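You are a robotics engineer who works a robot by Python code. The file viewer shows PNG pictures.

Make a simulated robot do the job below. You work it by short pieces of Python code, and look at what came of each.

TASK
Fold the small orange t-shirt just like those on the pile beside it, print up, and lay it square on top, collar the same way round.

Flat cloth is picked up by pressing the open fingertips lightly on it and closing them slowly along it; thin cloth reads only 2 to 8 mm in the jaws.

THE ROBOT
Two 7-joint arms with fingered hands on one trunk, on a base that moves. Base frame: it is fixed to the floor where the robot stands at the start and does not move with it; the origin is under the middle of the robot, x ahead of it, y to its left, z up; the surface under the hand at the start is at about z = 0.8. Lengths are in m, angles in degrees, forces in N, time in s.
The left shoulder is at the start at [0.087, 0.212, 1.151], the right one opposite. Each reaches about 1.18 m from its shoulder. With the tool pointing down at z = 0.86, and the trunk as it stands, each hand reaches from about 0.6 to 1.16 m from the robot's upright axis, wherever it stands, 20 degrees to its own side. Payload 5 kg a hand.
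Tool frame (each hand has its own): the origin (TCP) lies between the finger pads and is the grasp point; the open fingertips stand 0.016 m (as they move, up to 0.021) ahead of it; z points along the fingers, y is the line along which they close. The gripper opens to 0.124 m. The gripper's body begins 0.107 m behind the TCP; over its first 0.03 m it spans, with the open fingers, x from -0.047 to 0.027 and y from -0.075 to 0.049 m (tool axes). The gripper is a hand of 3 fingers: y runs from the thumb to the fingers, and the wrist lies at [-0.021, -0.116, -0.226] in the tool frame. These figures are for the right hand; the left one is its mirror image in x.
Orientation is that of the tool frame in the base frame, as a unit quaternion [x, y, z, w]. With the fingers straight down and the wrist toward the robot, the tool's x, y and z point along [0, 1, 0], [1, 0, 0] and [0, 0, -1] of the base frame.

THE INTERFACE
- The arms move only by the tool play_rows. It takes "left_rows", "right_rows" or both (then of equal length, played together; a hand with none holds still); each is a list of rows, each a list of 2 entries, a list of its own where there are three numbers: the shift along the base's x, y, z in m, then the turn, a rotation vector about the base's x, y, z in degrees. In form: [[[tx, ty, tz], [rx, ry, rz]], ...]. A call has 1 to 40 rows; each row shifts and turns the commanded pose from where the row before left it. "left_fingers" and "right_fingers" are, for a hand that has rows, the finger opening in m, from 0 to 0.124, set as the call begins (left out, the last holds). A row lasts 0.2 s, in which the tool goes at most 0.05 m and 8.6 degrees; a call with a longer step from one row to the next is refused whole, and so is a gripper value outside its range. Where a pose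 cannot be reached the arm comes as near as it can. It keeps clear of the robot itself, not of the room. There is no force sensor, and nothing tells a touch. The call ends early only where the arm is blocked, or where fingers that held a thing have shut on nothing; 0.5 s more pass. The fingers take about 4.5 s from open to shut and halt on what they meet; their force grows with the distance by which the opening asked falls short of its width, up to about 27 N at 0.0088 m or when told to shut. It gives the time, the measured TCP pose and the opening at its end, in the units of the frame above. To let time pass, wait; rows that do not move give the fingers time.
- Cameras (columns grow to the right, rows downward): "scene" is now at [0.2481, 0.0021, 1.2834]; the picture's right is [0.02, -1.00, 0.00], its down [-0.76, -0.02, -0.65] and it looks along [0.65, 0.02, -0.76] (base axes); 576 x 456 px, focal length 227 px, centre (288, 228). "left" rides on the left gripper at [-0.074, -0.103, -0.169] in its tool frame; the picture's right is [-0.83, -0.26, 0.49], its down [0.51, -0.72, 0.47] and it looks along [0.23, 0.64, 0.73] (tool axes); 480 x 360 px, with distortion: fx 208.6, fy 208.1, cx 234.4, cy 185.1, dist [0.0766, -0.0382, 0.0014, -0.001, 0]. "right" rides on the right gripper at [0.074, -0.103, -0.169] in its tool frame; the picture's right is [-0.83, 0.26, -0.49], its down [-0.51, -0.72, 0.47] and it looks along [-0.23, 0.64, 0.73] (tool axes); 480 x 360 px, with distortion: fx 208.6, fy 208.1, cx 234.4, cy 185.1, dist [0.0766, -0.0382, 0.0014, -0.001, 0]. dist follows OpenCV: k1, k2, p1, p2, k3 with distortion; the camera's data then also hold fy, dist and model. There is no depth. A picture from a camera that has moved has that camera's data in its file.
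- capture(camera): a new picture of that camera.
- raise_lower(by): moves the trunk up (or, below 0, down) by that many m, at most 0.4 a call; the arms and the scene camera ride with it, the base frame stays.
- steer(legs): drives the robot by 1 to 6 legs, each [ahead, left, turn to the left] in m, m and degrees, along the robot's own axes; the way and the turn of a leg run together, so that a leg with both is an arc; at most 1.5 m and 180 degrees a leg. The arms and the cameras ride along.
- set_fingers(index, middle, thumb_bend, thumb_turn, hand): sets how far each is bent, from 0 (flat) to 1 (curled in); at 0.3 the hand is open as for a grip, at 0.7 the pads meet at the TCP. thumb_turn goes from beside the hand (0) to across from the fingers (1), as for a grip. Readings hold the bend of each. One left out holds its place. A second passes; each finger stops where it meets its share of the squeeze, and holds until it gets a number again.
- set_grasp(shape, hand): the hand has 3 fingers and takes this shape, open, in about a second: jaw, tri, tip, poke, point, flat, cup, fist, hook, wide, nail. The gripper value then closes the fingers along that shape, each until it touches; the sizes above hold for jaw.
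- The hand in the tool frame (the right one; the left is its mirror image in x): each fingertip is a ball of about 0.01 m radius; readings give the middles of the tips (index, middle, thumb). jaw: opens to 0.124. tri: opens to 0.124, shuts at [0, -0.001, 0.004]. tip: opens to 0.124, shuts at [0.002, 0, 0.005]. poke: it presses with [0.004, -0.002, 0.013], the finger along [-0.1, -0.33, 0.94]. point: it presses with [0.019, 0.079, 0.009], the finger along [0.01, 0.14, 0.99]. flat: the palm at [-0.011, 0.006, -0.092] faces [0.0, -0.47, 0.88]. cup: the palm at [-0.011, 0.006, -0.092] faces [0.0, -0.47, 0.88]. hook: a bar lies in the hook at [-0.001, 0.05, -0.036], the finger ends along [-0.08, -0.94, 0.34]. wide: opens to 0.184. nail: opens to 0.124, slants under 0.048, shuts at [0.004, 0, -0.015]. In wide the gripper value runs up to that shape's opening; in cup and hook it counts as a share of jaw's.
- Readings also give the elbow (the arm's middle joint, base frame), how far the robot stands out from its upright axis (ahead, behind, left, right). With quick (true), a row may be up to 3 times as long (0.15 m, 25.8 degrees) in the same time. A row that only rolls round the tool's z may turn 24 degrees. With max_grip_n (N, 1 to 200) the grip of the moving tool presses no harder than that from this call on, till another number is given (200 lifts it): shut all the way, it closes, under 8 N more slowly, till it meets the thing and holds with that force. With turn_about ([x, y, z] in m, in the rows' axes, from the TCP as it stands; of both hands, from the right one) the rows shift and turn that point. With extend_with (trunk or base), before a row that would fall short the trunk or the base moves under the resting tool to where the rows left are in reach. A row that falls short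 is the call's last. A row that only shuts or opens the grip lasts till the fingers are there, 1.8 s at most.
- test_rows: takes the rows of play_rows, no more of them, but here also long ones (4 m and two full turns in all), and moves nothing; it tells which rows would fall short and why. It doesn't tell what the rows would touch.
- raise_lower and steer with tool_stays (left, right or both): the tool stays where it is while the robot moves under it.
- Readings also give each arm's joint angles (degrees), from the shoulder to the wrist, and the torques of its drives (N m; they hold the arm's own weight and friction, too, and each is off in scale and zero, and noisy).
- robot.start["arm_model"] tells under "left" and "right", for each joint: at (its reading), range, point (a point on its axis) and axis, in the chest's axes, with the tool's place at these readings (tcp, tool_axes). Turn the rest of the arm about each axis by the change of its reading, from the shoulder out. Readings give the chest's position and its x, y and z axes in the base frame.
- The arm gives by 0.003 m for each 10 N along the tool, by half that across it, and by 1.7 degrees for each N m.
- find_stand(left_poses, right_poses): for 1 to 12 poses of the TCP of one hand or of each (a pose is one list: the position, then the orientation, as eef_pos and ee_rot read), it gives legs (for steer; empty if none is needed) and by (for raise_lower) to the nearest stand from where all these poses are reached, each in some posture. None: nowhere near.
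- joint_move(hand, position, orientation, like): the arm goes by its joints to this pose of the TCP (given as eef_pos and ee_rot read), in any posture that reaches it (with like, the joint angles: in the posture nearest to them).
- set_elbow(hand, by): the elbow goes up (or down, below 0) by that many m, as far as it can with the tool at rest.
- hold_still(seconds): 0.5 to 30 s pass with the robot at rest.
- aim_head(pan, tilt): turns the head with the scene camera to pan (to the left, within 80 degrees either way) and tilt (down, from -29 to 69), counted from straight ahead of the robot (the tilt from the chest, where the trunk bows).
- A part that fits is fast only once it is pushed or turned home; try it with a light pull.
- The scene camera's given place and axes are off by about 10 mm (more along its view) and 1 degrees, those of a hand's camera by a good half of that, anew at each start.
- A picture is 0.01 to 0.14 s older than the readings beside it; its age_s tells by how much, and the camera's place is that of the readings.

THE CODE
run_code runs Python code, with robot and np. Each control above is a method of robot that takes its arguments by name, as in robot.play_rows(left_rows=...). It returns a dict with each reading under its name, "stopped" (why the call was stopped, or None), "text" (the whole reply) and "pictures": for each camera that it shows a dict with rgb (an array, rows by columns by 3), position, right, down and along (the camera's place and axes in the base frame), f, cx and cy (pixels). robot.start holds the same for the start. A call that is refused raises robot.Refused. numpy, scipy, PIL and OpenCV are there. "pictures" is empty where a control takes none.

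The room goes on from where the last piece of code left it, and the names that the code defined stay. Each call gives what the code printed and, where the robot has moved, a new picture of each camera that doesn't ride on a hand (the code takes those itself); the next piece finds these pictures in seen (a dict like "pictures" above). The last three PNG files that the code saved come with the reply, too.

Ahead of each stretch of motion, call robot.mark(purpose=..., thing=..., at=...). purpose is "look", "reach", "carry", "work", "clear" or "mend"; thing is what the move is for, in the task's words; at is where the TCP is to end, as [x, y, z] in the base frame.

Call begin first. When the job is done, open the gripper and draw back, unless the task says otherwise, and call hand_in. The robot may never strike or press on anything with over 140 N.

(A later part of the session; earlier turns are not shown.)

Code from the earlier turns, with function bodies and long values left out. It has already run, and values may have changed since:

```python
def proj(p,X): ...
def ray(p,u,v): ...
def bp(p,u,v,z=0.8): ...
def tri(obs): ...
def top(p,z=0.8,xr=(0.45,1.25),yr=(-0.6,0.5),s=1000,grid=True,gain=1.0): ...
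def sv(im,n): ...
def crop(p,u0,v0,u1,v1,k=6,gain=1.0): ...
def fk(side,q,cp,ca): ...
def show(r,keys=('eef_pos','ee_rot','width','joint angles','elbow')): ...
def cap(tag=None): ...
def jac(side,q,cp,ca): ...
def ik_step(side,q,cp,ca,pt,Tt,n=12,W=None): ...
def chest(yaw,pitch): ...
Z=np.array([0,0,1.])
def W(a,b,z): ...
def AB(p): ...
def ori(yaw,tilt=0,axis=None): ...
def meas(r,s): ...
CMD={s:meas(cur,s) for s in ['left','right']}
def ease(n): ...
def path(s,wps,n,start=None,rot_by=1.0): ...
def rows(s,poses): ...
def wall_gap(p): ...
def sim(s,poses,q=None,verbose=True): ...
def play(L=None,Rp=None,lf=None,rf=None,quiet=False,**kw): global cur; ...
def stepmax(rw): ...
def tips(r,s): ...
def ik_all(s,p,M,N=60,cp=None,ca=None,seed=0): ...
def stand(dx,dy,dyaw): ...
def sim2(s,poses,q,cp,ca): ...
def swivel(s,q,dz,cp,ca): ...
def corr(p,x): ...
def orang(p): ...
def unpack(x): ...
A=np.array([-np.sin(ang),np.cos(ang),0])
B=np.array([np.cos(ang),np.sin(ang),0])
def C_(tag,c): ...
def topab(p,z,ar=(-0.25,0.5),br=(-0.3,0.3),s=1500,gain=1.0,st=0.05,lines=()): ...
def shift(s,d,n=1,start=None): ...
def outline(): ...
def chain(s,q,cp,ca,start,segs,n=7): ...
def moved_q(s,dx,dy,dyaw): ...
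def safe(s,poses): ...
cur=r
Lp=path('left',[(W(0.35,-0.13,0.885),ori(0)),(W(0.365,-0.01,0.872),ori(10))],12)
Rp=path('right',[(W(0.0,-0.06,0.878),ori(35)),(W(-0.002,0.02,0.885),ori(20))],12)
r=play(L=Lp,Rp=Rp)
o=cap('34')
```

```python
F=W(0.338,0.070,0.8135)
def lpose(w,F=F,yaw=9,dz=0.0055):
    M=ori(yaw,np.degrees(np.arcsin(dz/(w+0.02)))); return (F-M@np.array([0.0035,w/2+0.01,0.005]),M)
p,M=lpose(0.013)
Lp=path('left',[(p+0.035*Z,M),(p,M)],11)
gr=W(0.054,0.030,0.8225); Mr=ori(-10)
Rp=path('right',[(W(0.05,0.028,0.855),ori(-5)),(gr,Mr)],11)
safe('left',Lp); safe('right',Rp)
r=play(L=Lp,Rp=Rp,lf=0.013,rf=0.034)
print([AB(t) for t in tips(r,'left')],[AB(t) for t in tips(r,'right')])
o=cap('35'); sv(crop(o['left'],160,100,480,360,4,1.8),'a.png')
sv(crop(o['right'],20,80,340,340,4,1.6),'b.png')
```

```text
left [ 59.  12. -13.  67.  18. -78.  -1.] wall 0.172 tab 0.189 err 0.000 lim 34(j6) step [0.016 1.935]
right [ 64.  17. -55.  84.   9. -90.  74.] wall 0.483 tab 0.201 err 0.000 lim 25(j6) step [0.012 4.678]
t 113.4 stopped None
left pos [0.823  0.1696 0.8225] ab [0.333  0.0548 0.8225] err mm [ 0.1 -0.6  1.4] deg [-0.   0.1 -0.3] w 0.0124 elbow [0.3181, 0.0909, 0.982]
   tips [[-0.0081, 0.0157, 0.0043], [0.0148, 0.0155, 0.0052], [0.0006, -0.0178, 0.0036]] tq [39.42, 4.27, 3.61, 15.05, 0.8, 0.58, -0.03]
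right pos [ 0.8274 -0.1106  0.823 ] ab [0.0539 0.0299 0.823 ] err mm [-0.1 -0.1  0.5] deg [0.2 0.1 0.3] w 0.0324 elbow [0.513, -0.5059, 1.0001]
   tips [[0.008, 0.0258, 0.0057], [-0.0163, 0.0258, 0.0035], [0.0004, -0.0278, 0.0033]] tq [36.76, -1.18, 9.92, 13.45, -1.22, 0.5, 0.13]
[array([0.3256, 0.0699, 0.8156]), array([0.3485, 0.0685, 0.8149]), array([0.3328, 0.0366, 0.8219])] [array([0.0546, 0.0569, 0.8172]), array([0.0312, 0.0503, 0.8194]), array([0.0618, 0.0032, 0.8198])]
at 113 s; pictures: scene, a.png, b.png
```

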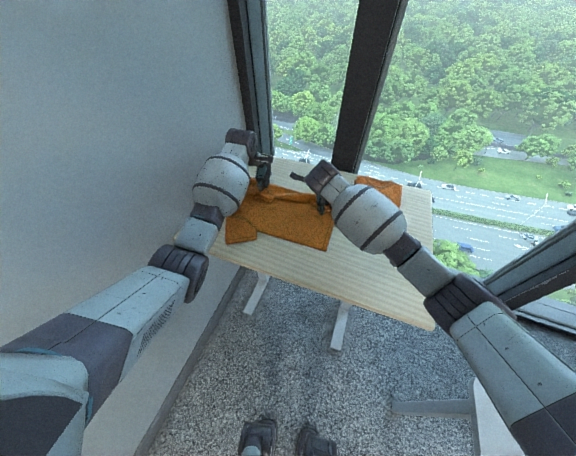

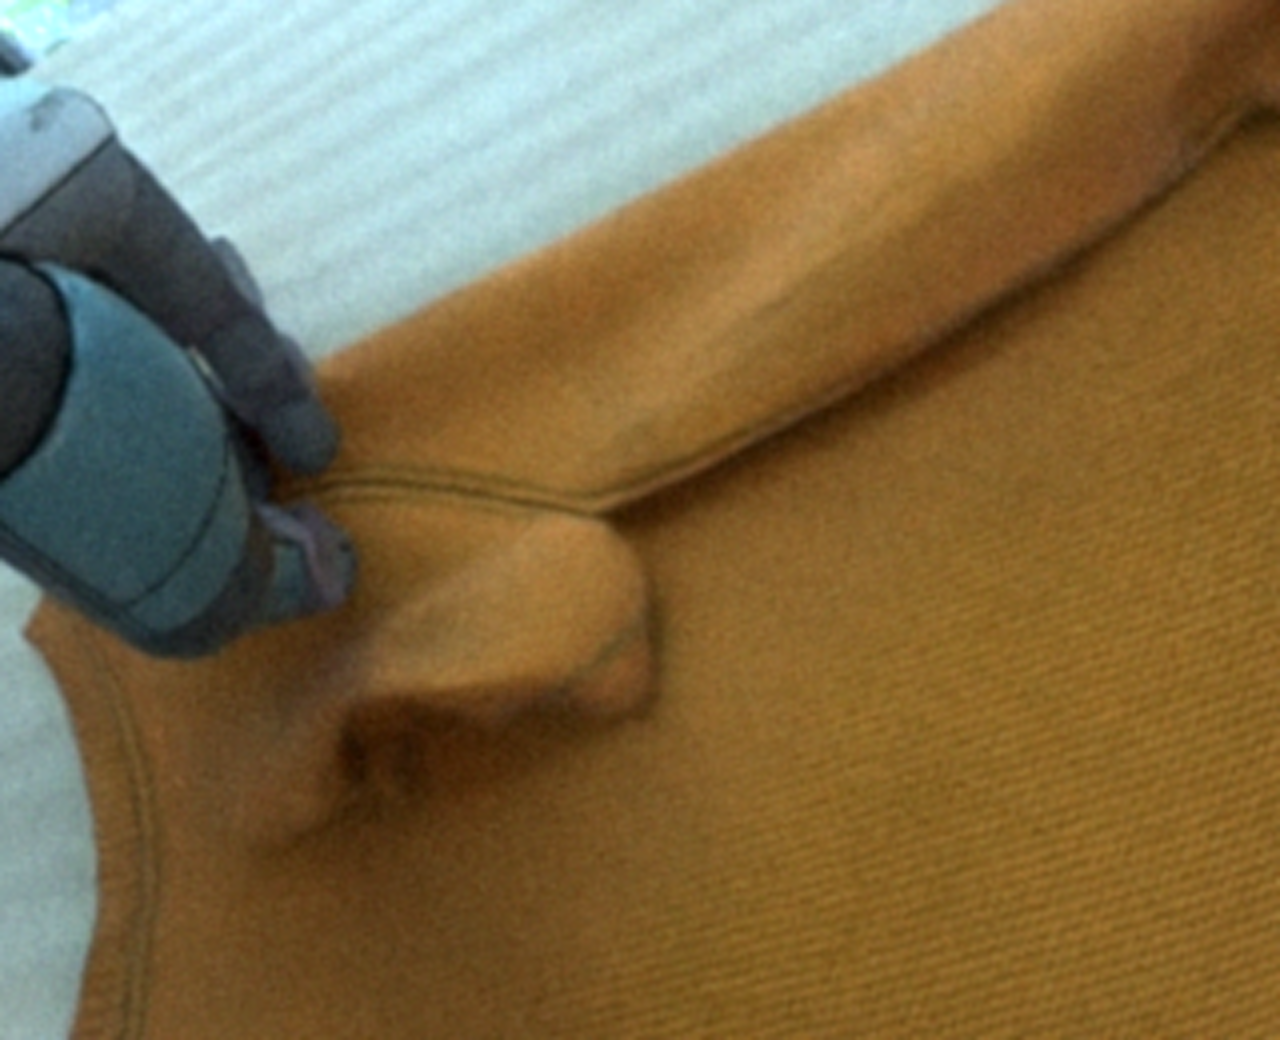

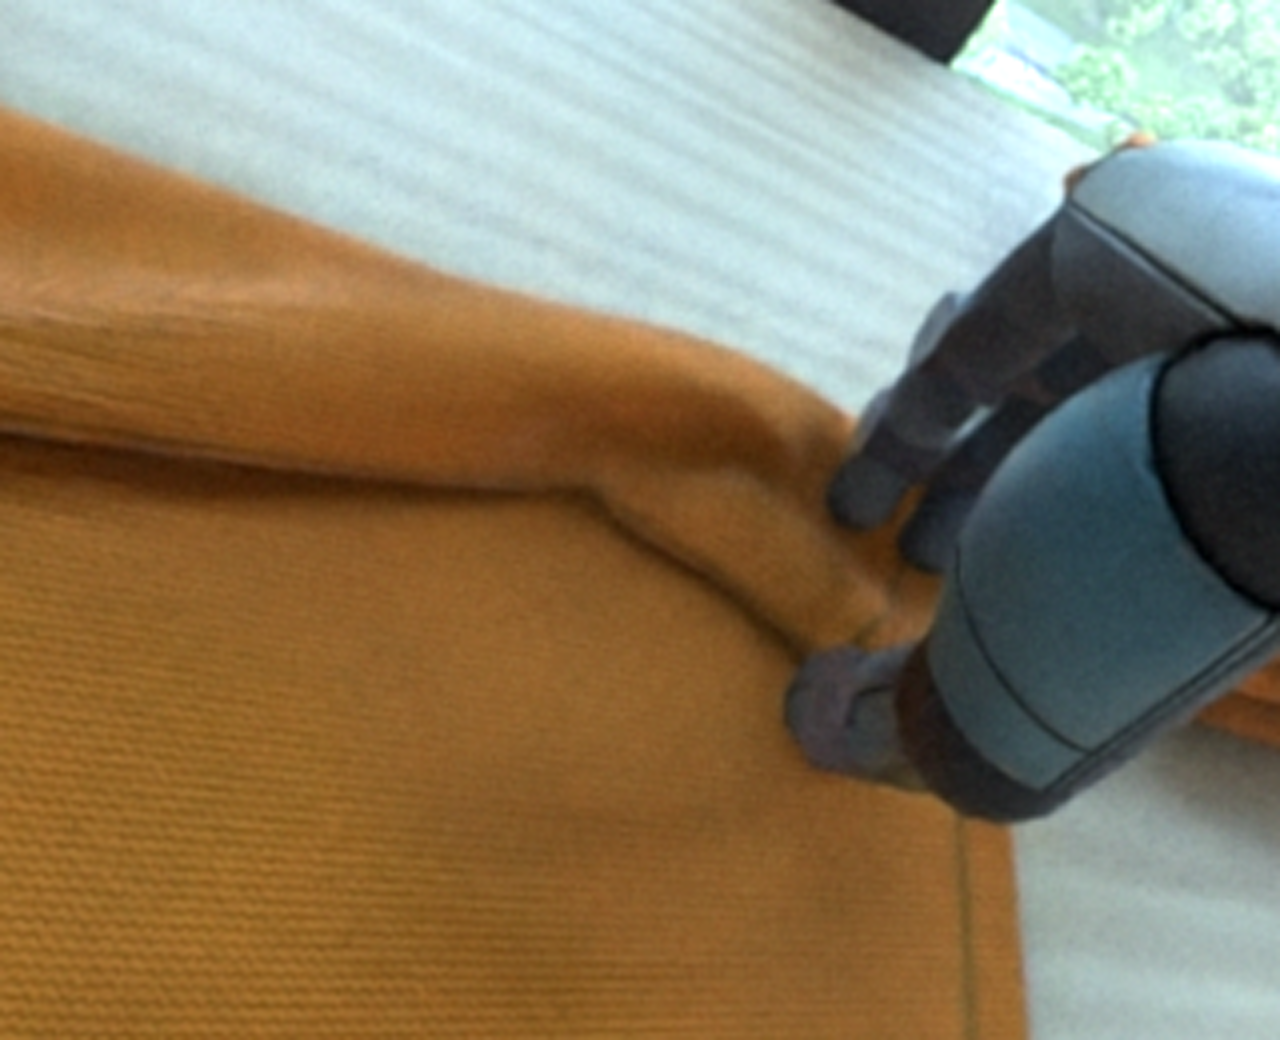

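```python
Mr2=ori(-10,-4,axis=ori(-10)[:,0]); yv=ori(-10)[:,1]
r=play(Rp=[(gr-0.002*Z,Mr2)],quiet=True)
print([AB(t) for t in tips(r,'right')])
Lp=[lpose(w) for w in np.linspace(0.013,0.049,8)[1:]]
Rp=path('right',[(gr+0.012*yv-0.0025*Z,ori(-10,-2,axis=ori(-10)[:,0]))],7)
r=play(L=Lp,Rp=Rp,lf=0.049,rf=0.0)
print([AB(t) for t in tips(r,'left')],[AB(t) for t in tips(r,'right')])
o=cap('36'); sv(crop(o['left'],160,100,480,360,4,1.8),'a.png')
sv(crop(o['right'],20,80,340,340,4,1.6),'b.png')
```

```text
[array([0.0542, 0.0565, 0.8166]), array([0.0309, 0.0496, 0.8188]), array([0.0619, 0.0029, 0.8155])]
t 116.0 stopped None
left pos [0.8045 0.1667 0.8216] ab [0.332  0.0361 0.8216] err mm [-0.1 -0.7  0.4] deg [ 0.   0.2 -0.2] w 0.0316 elbow [0.2822, 0.0921, 0.9549]
   tips [[-0.0079, 0.0249, 0.0031], [0.0147, 0.0289, 0.0044], [-0.0014, -0.011, 0.0002]] tq [38.62, 3.9, 3.94, 15.72, 0.8, 0.97, -0.12]
right pos [ 0.8405 -0.1125  0.8206] ab [0.0506 0.0427 0.8206] err mm [1.2 0.  0.6] deg [-0.  -0.3 -0.2] w 0.0 elbow [0.514, -0.5048, 1.0002]
   tips [[0.0091, 0.0056, 0.0056], [-0.0159, 0.0047, 0.0049], [0.0001, -0.0149, 0.0054]] tq [35.31, -1.6, 9.42, 12.39, -1.0, 0.35, 0.14]
[array([0.3254, 0.061 , 0.8164]), array([0.3482, 0.0638, 0.8149]), array([0.3301, 0.0252, 0.8223])] [array([0.0577, 0.0509, 0.8152]), array([0.034 , 0.043 , 0.8159]), array([0.0548, 0.0287, 0.8146])]
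at 116 s; pictures: scene, a.png, b.png
```

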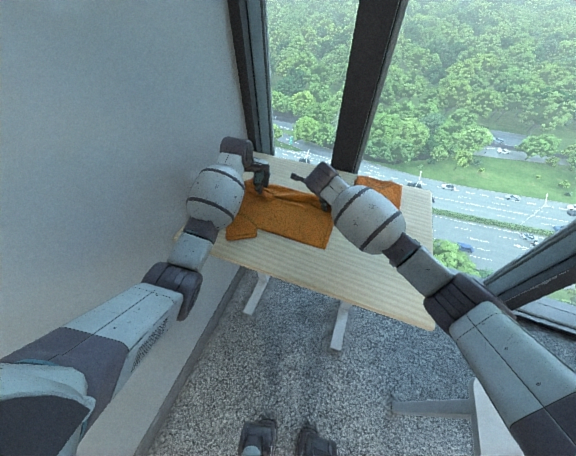

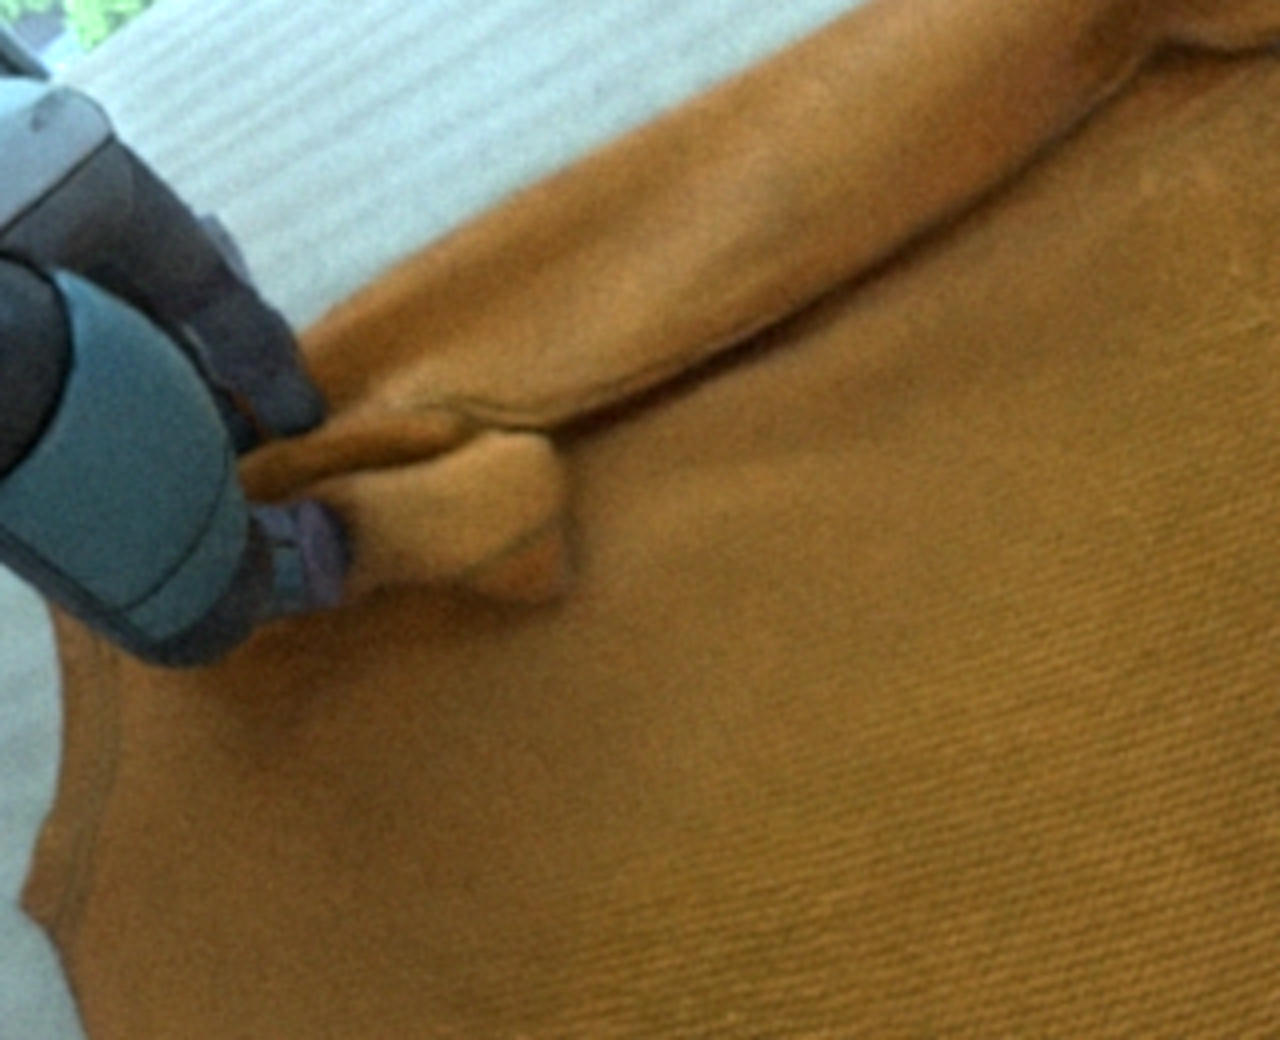

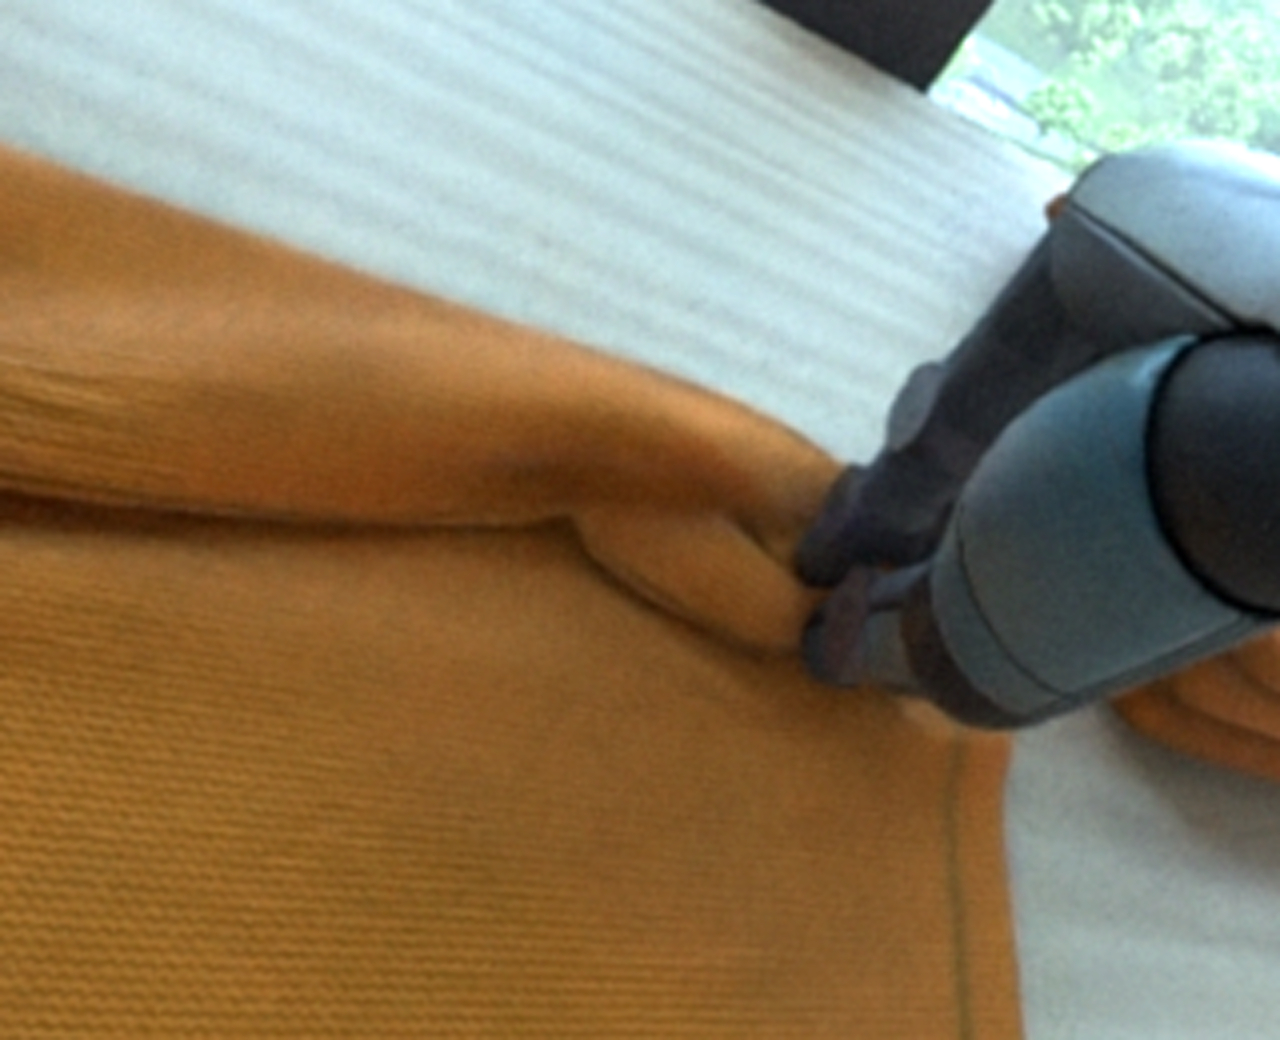

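```python
p,M=CMD['left']
Lp=path('left',[(p+0.011*B+0.002*Z,M),(p+0.013*B+0.012*Z,M),(W(0.36,0.03,0.872),ori(9,0))],9)
p,M=CMD['right']
Rp=path('right',[(p+0.016*Z-0.008*A,M)],9)
r=play(L=Lp,Rp=Rp)
o=cap('37'); sv(crop(o['left'],160,100,480,360,4,1.8),'a.png')
sv(crop(o['right'],20,80,340,340,4,1.6),'b.png')
sv(np.vstack([topab(C_('37',c),0.808,ar=(-0.03,0.47),br=br,s=2000,gain=g) for c,g,br in [('left',1.8,(-0.08,0.15)),('scene',1.3,(-0.27,0.15))]]),'c.png')
```

```text
t 119.0 stopped None
left pos [0.7952 0.1933 0.872 ] ab [0.3595 0.0296 0.872 ] err mm [-0.3 -0.6 -0. ] deg [-0.2  0.1 -0.1] w 0.0486 elbow [0.268, 0.11, 0.9551]
   tips [[-0.0082, 0.034, 0.0054], [0.0156, 0.0336, 0.0058], [0.0, -0.0352, 0.0032]] tq [38.7, 5.34, 4.59, 15.42, 0.64, 1.25, -0.22]
right pos [ 0.8403 -0.1205  0.8356] ab [0.0427 0.0417 0.8356] err mm [ 0.2 -0.  -0.4] deg [-0.2 -0.  -0.2] w 0.0 elbow [0.5189, -0.5128, 1.0069]
   tips [[0.0107, 0.0043, 0.0057], [-0.0159, 0.0047, 0.0049], [-0.0005, -0.0122, 0.0049]] tq [37.43, -1.61, 10.7, 13.03, -1.27, 0.37, 0.14]
at 119 s; pictures: scene, a.png, b.png, c.png
```

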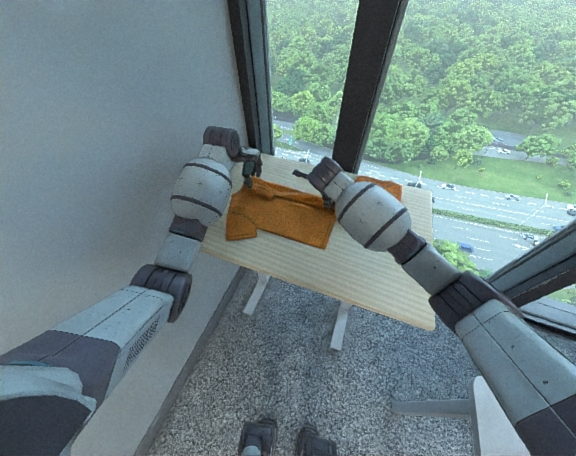

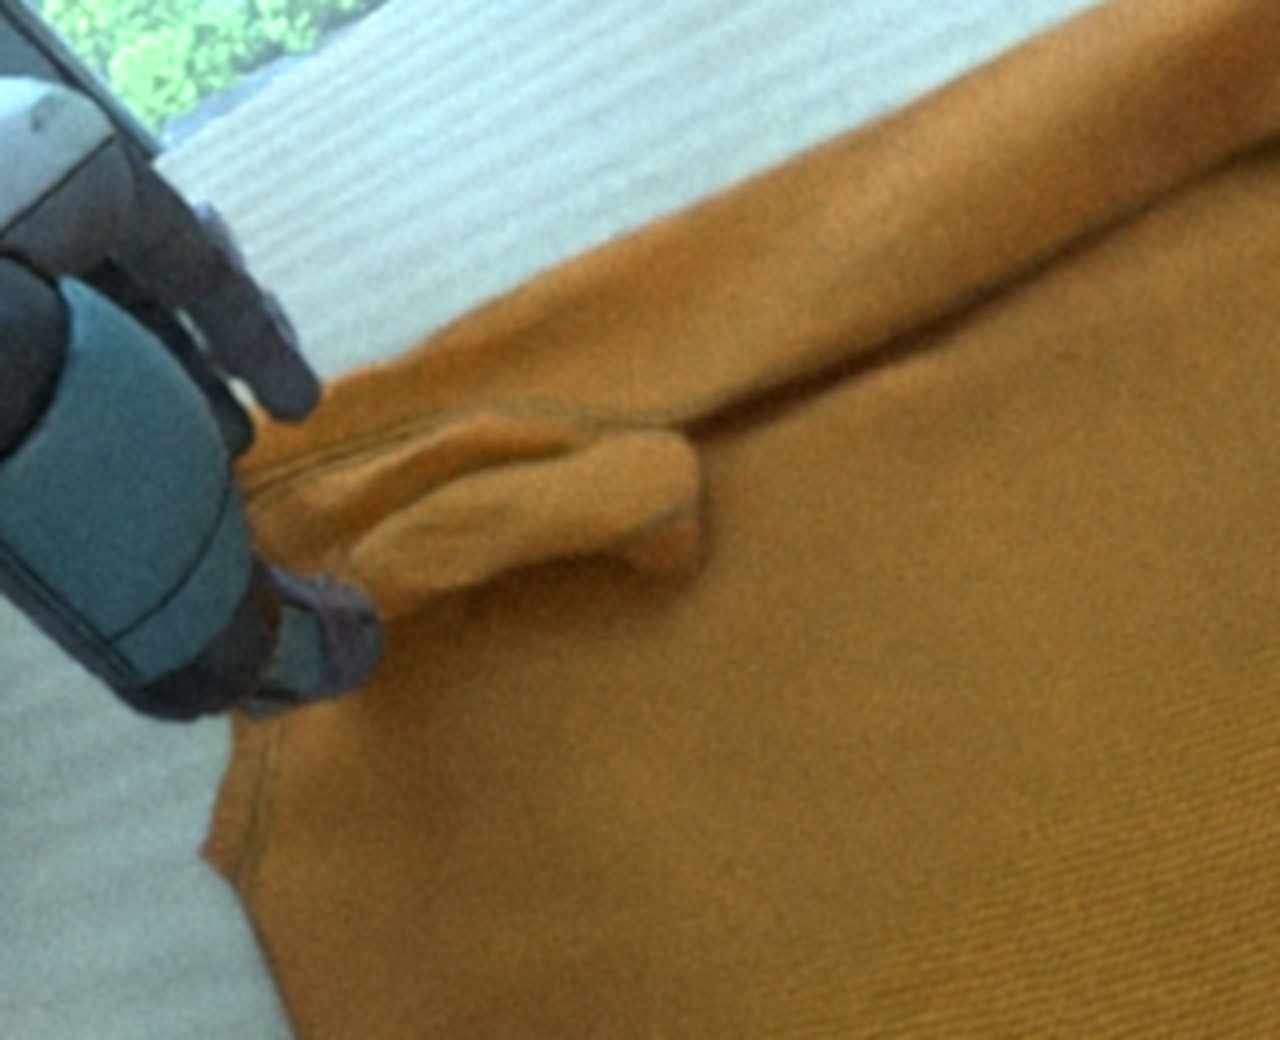

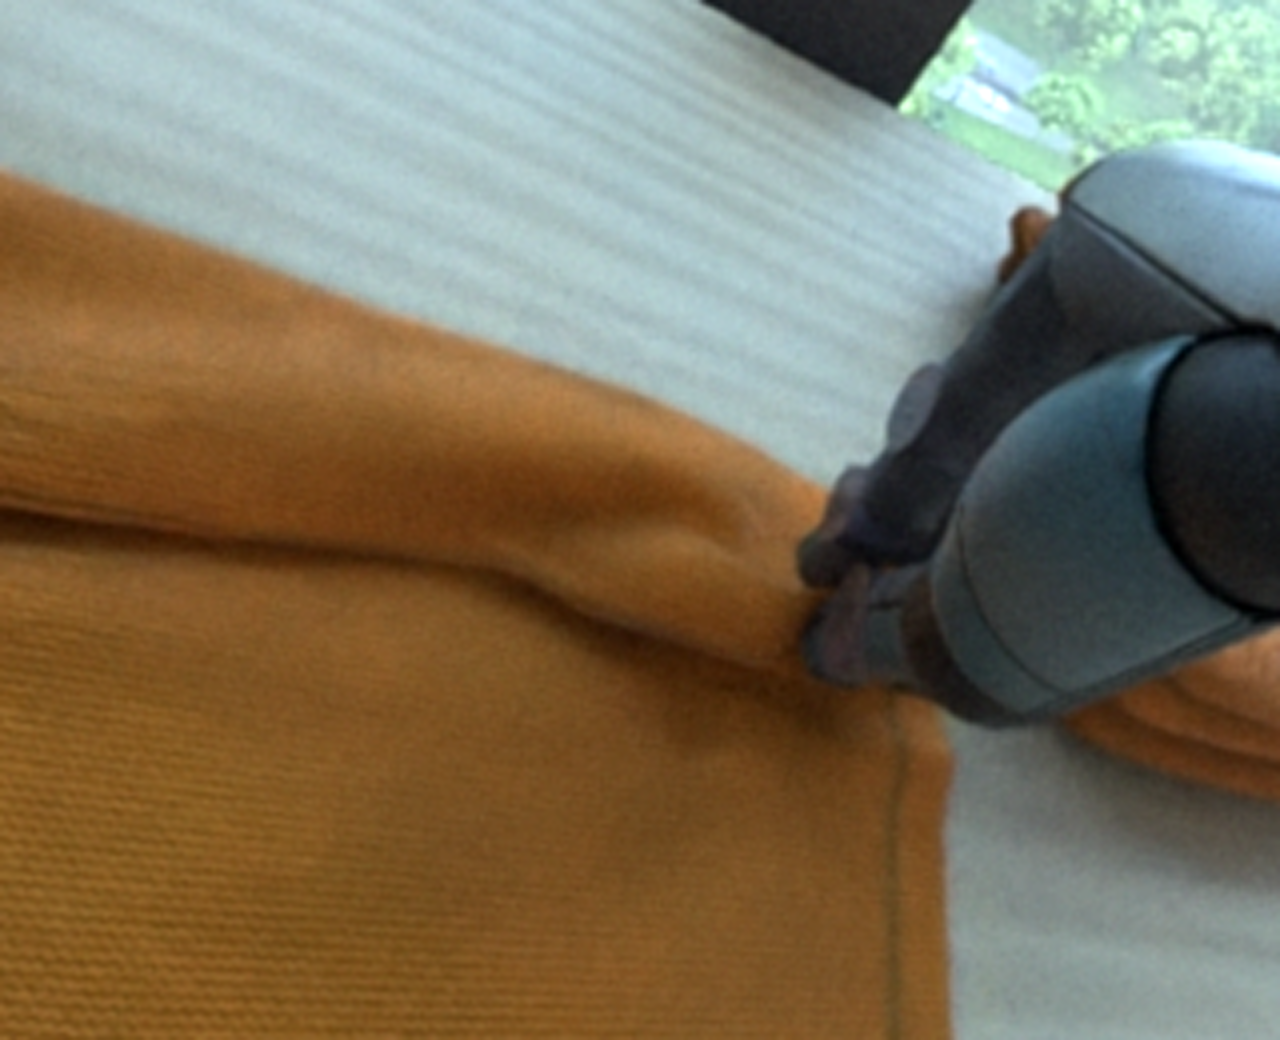

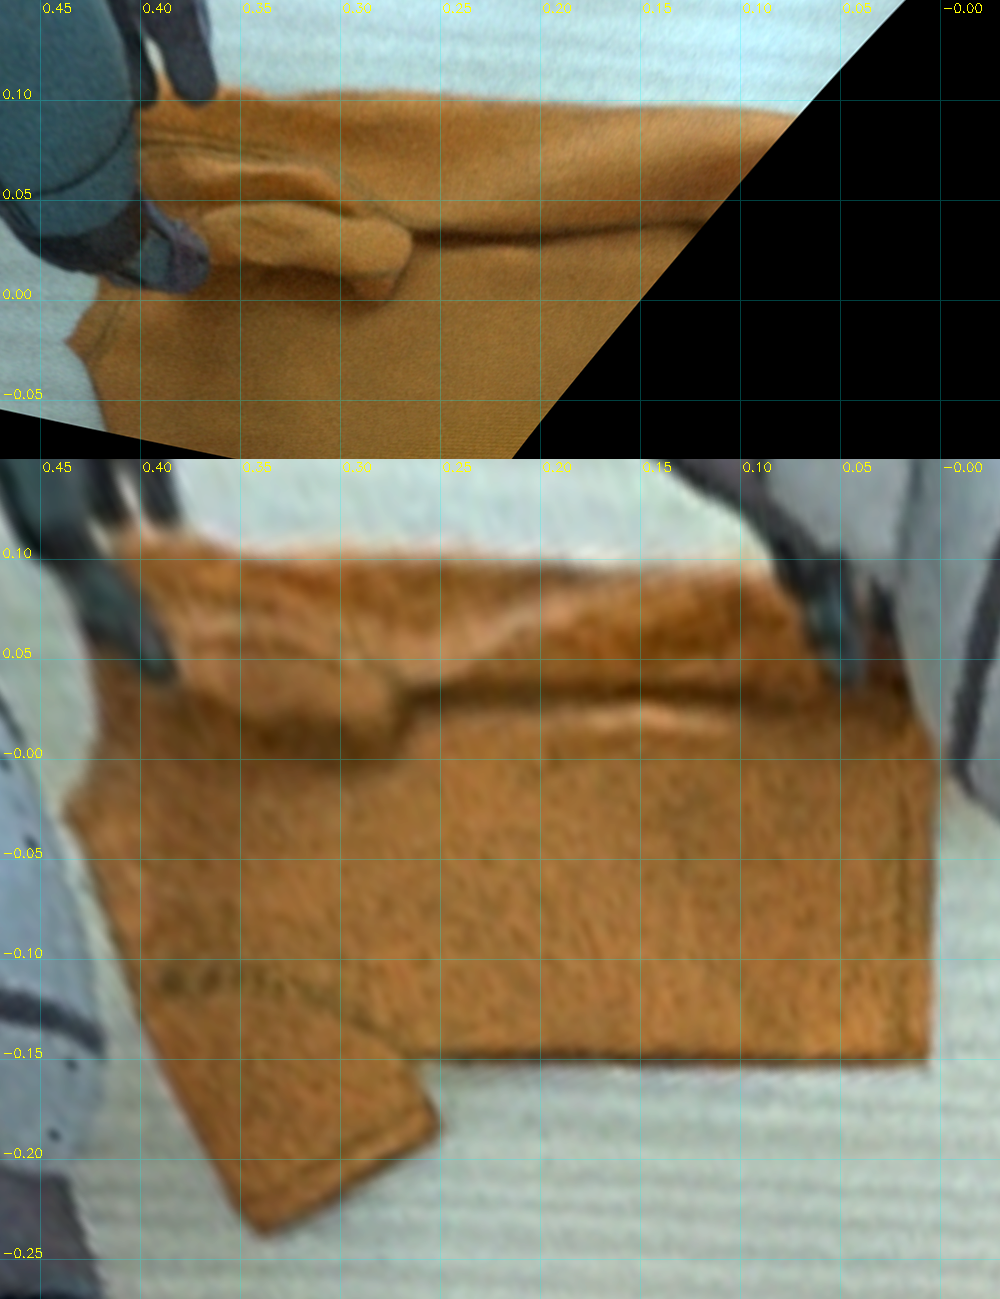

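```python
Rp=path('right',[(W(0.027,0.07,0.856),ori(4)),(W(0.018,0.10,0.857),ori(13)),(W(0.017,0.122,0.846),ori(16))],10)
safe('right',Rp)
robot.mark(purpose='mend',thing='hem corner of the far flap',at=[float(x) for x in W(0.017,0.062,0.826)])
r=play(Rp=Rp,quiet=True)
o=cap('38'); sv(crop(o['right'],20,80,340,340,4,1.6),'a.png')
Rp=path('right',[(W(0.017,0.092,0.848),ori(17)),(W(0.016,0.064,0.829),ori(18))],8)
r=play(Rp=Rp)
o=cap('39'); sv(crop(o['right'],20,80,340,340,4,1.6),'b.png')
sv(np.vstack([topab(C_('39',c),0.808,ar=(-0.03,0.47),br=br,s=2000,gain=g) for c,g,br in [('right',1.6,(-0.08,0.15)),('scene',1.3,(-0.27,0.15))]]),'c.png')
```

```text
right [ 70.  23. -55.  75.  26. -68.  44.] wall 0.495 tab 0.208 err 0.000 lim 26(j6) step [0.016 4.469]
t 123.4 stopped None
left pos [0.7951 0.193  0.8717] ab [0.3592 0.0295 0.8717] err mm [-0.4 -0.9 -0.3] deg [-0.3  0.2 -0.1] w 0.0486 elbow [0.268, 0.1099, 0.956]
   tips [[-0.0082, 0.034, 0.0054], [0.0156, 0.0336, 0.0058], [0.0, -0.0352, 0.0032]] tq [38.86, 7.31, 4.3, 16.68, 0.94, 1.14, -0.07]
right pos [ 0.8656 -0.145   0.828 ] ab [0.0157 0.0643 0.828 ] err mm [ 0.3 -0.3 -1. ] deg [ 0.1 -0.1 -0. ] w 0.0 elbow [0.528, -0.5768, 1.0291]
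   tips [[0.0103, 0.0039, 0.0047], [-0.0159, 0.0047, 0.0049], [-0.0013, -0.0113, 0.0049]] tq [38.51, 2.31, 12.65, 12.51, -0.65, 0.86, 0.09]
at 123 s; pictures: scene, a.png, b.png, c.png
```

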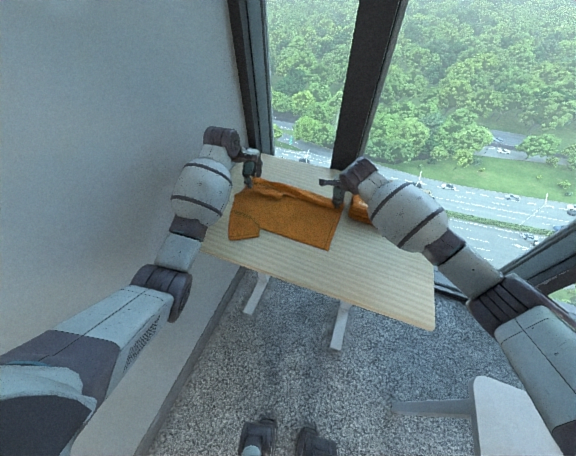

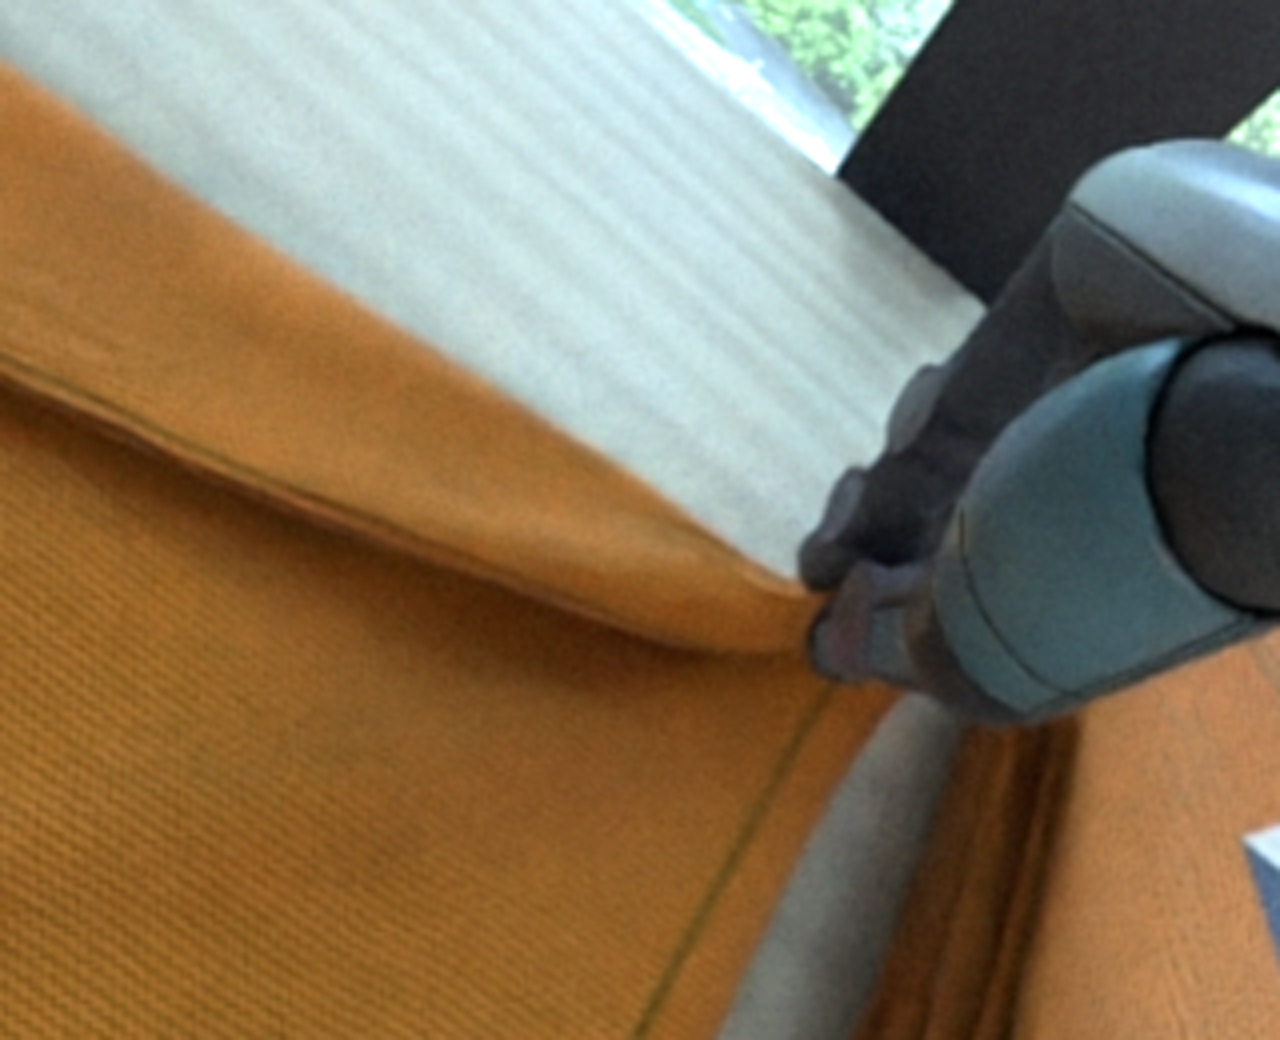

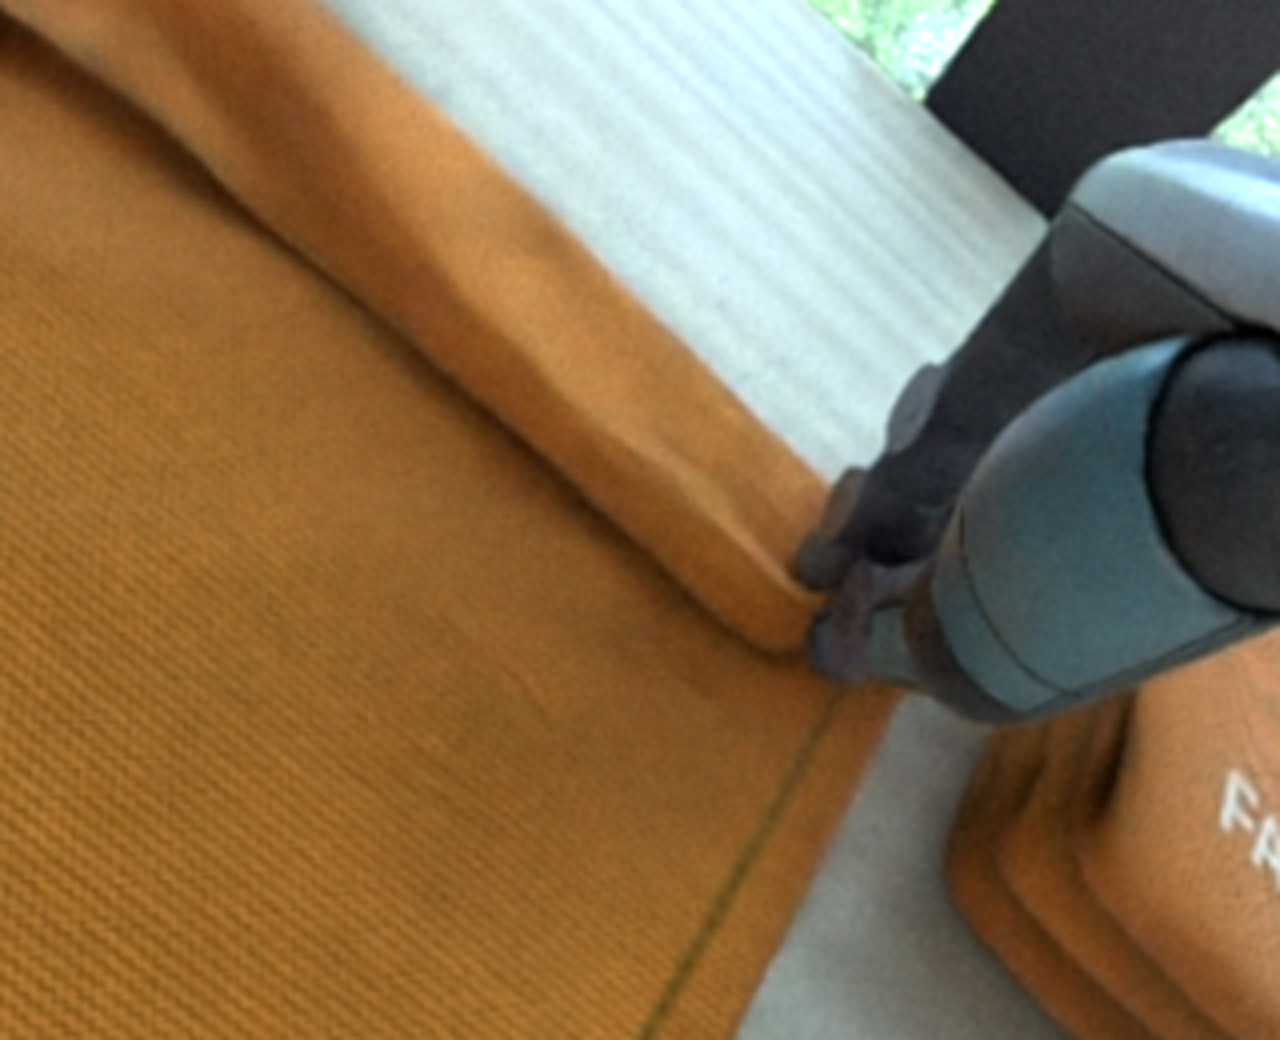

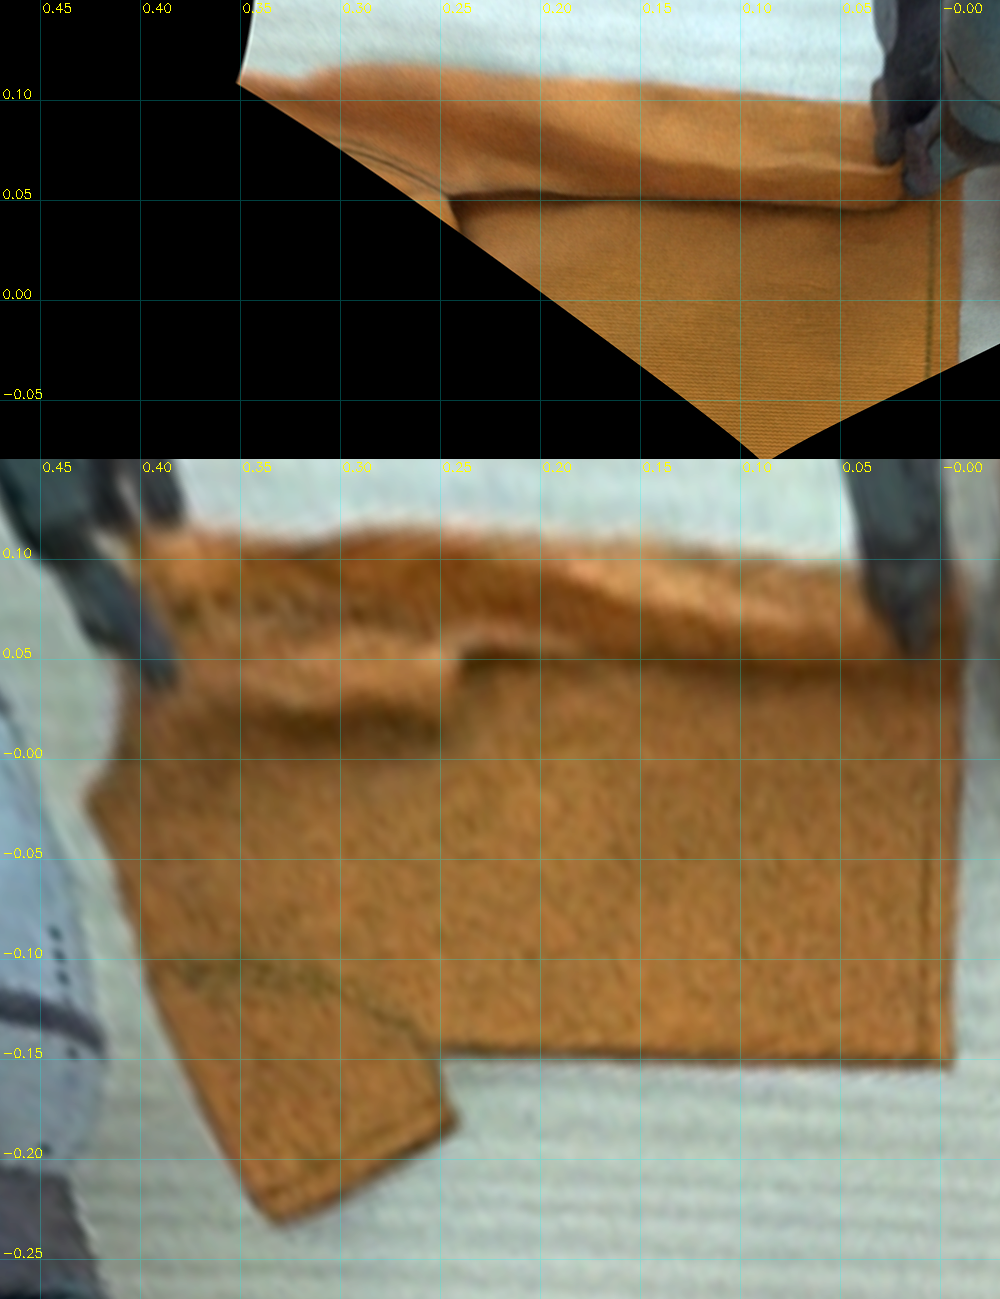

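```python
sv(crop(o['left'],200,160,380,300,7,2.0),'a.png')
sv(topab(C_('39','left'),0.815,ar=(0.2,0.45),br=(-0.05,0.14),s=4000,gain=2.0),'b.png')
sv(crop(o['right'],0,0,160,160,6,1.7),'c.png')
```

```text
at 123 s; pictures: a.png, b.png, c.png
```

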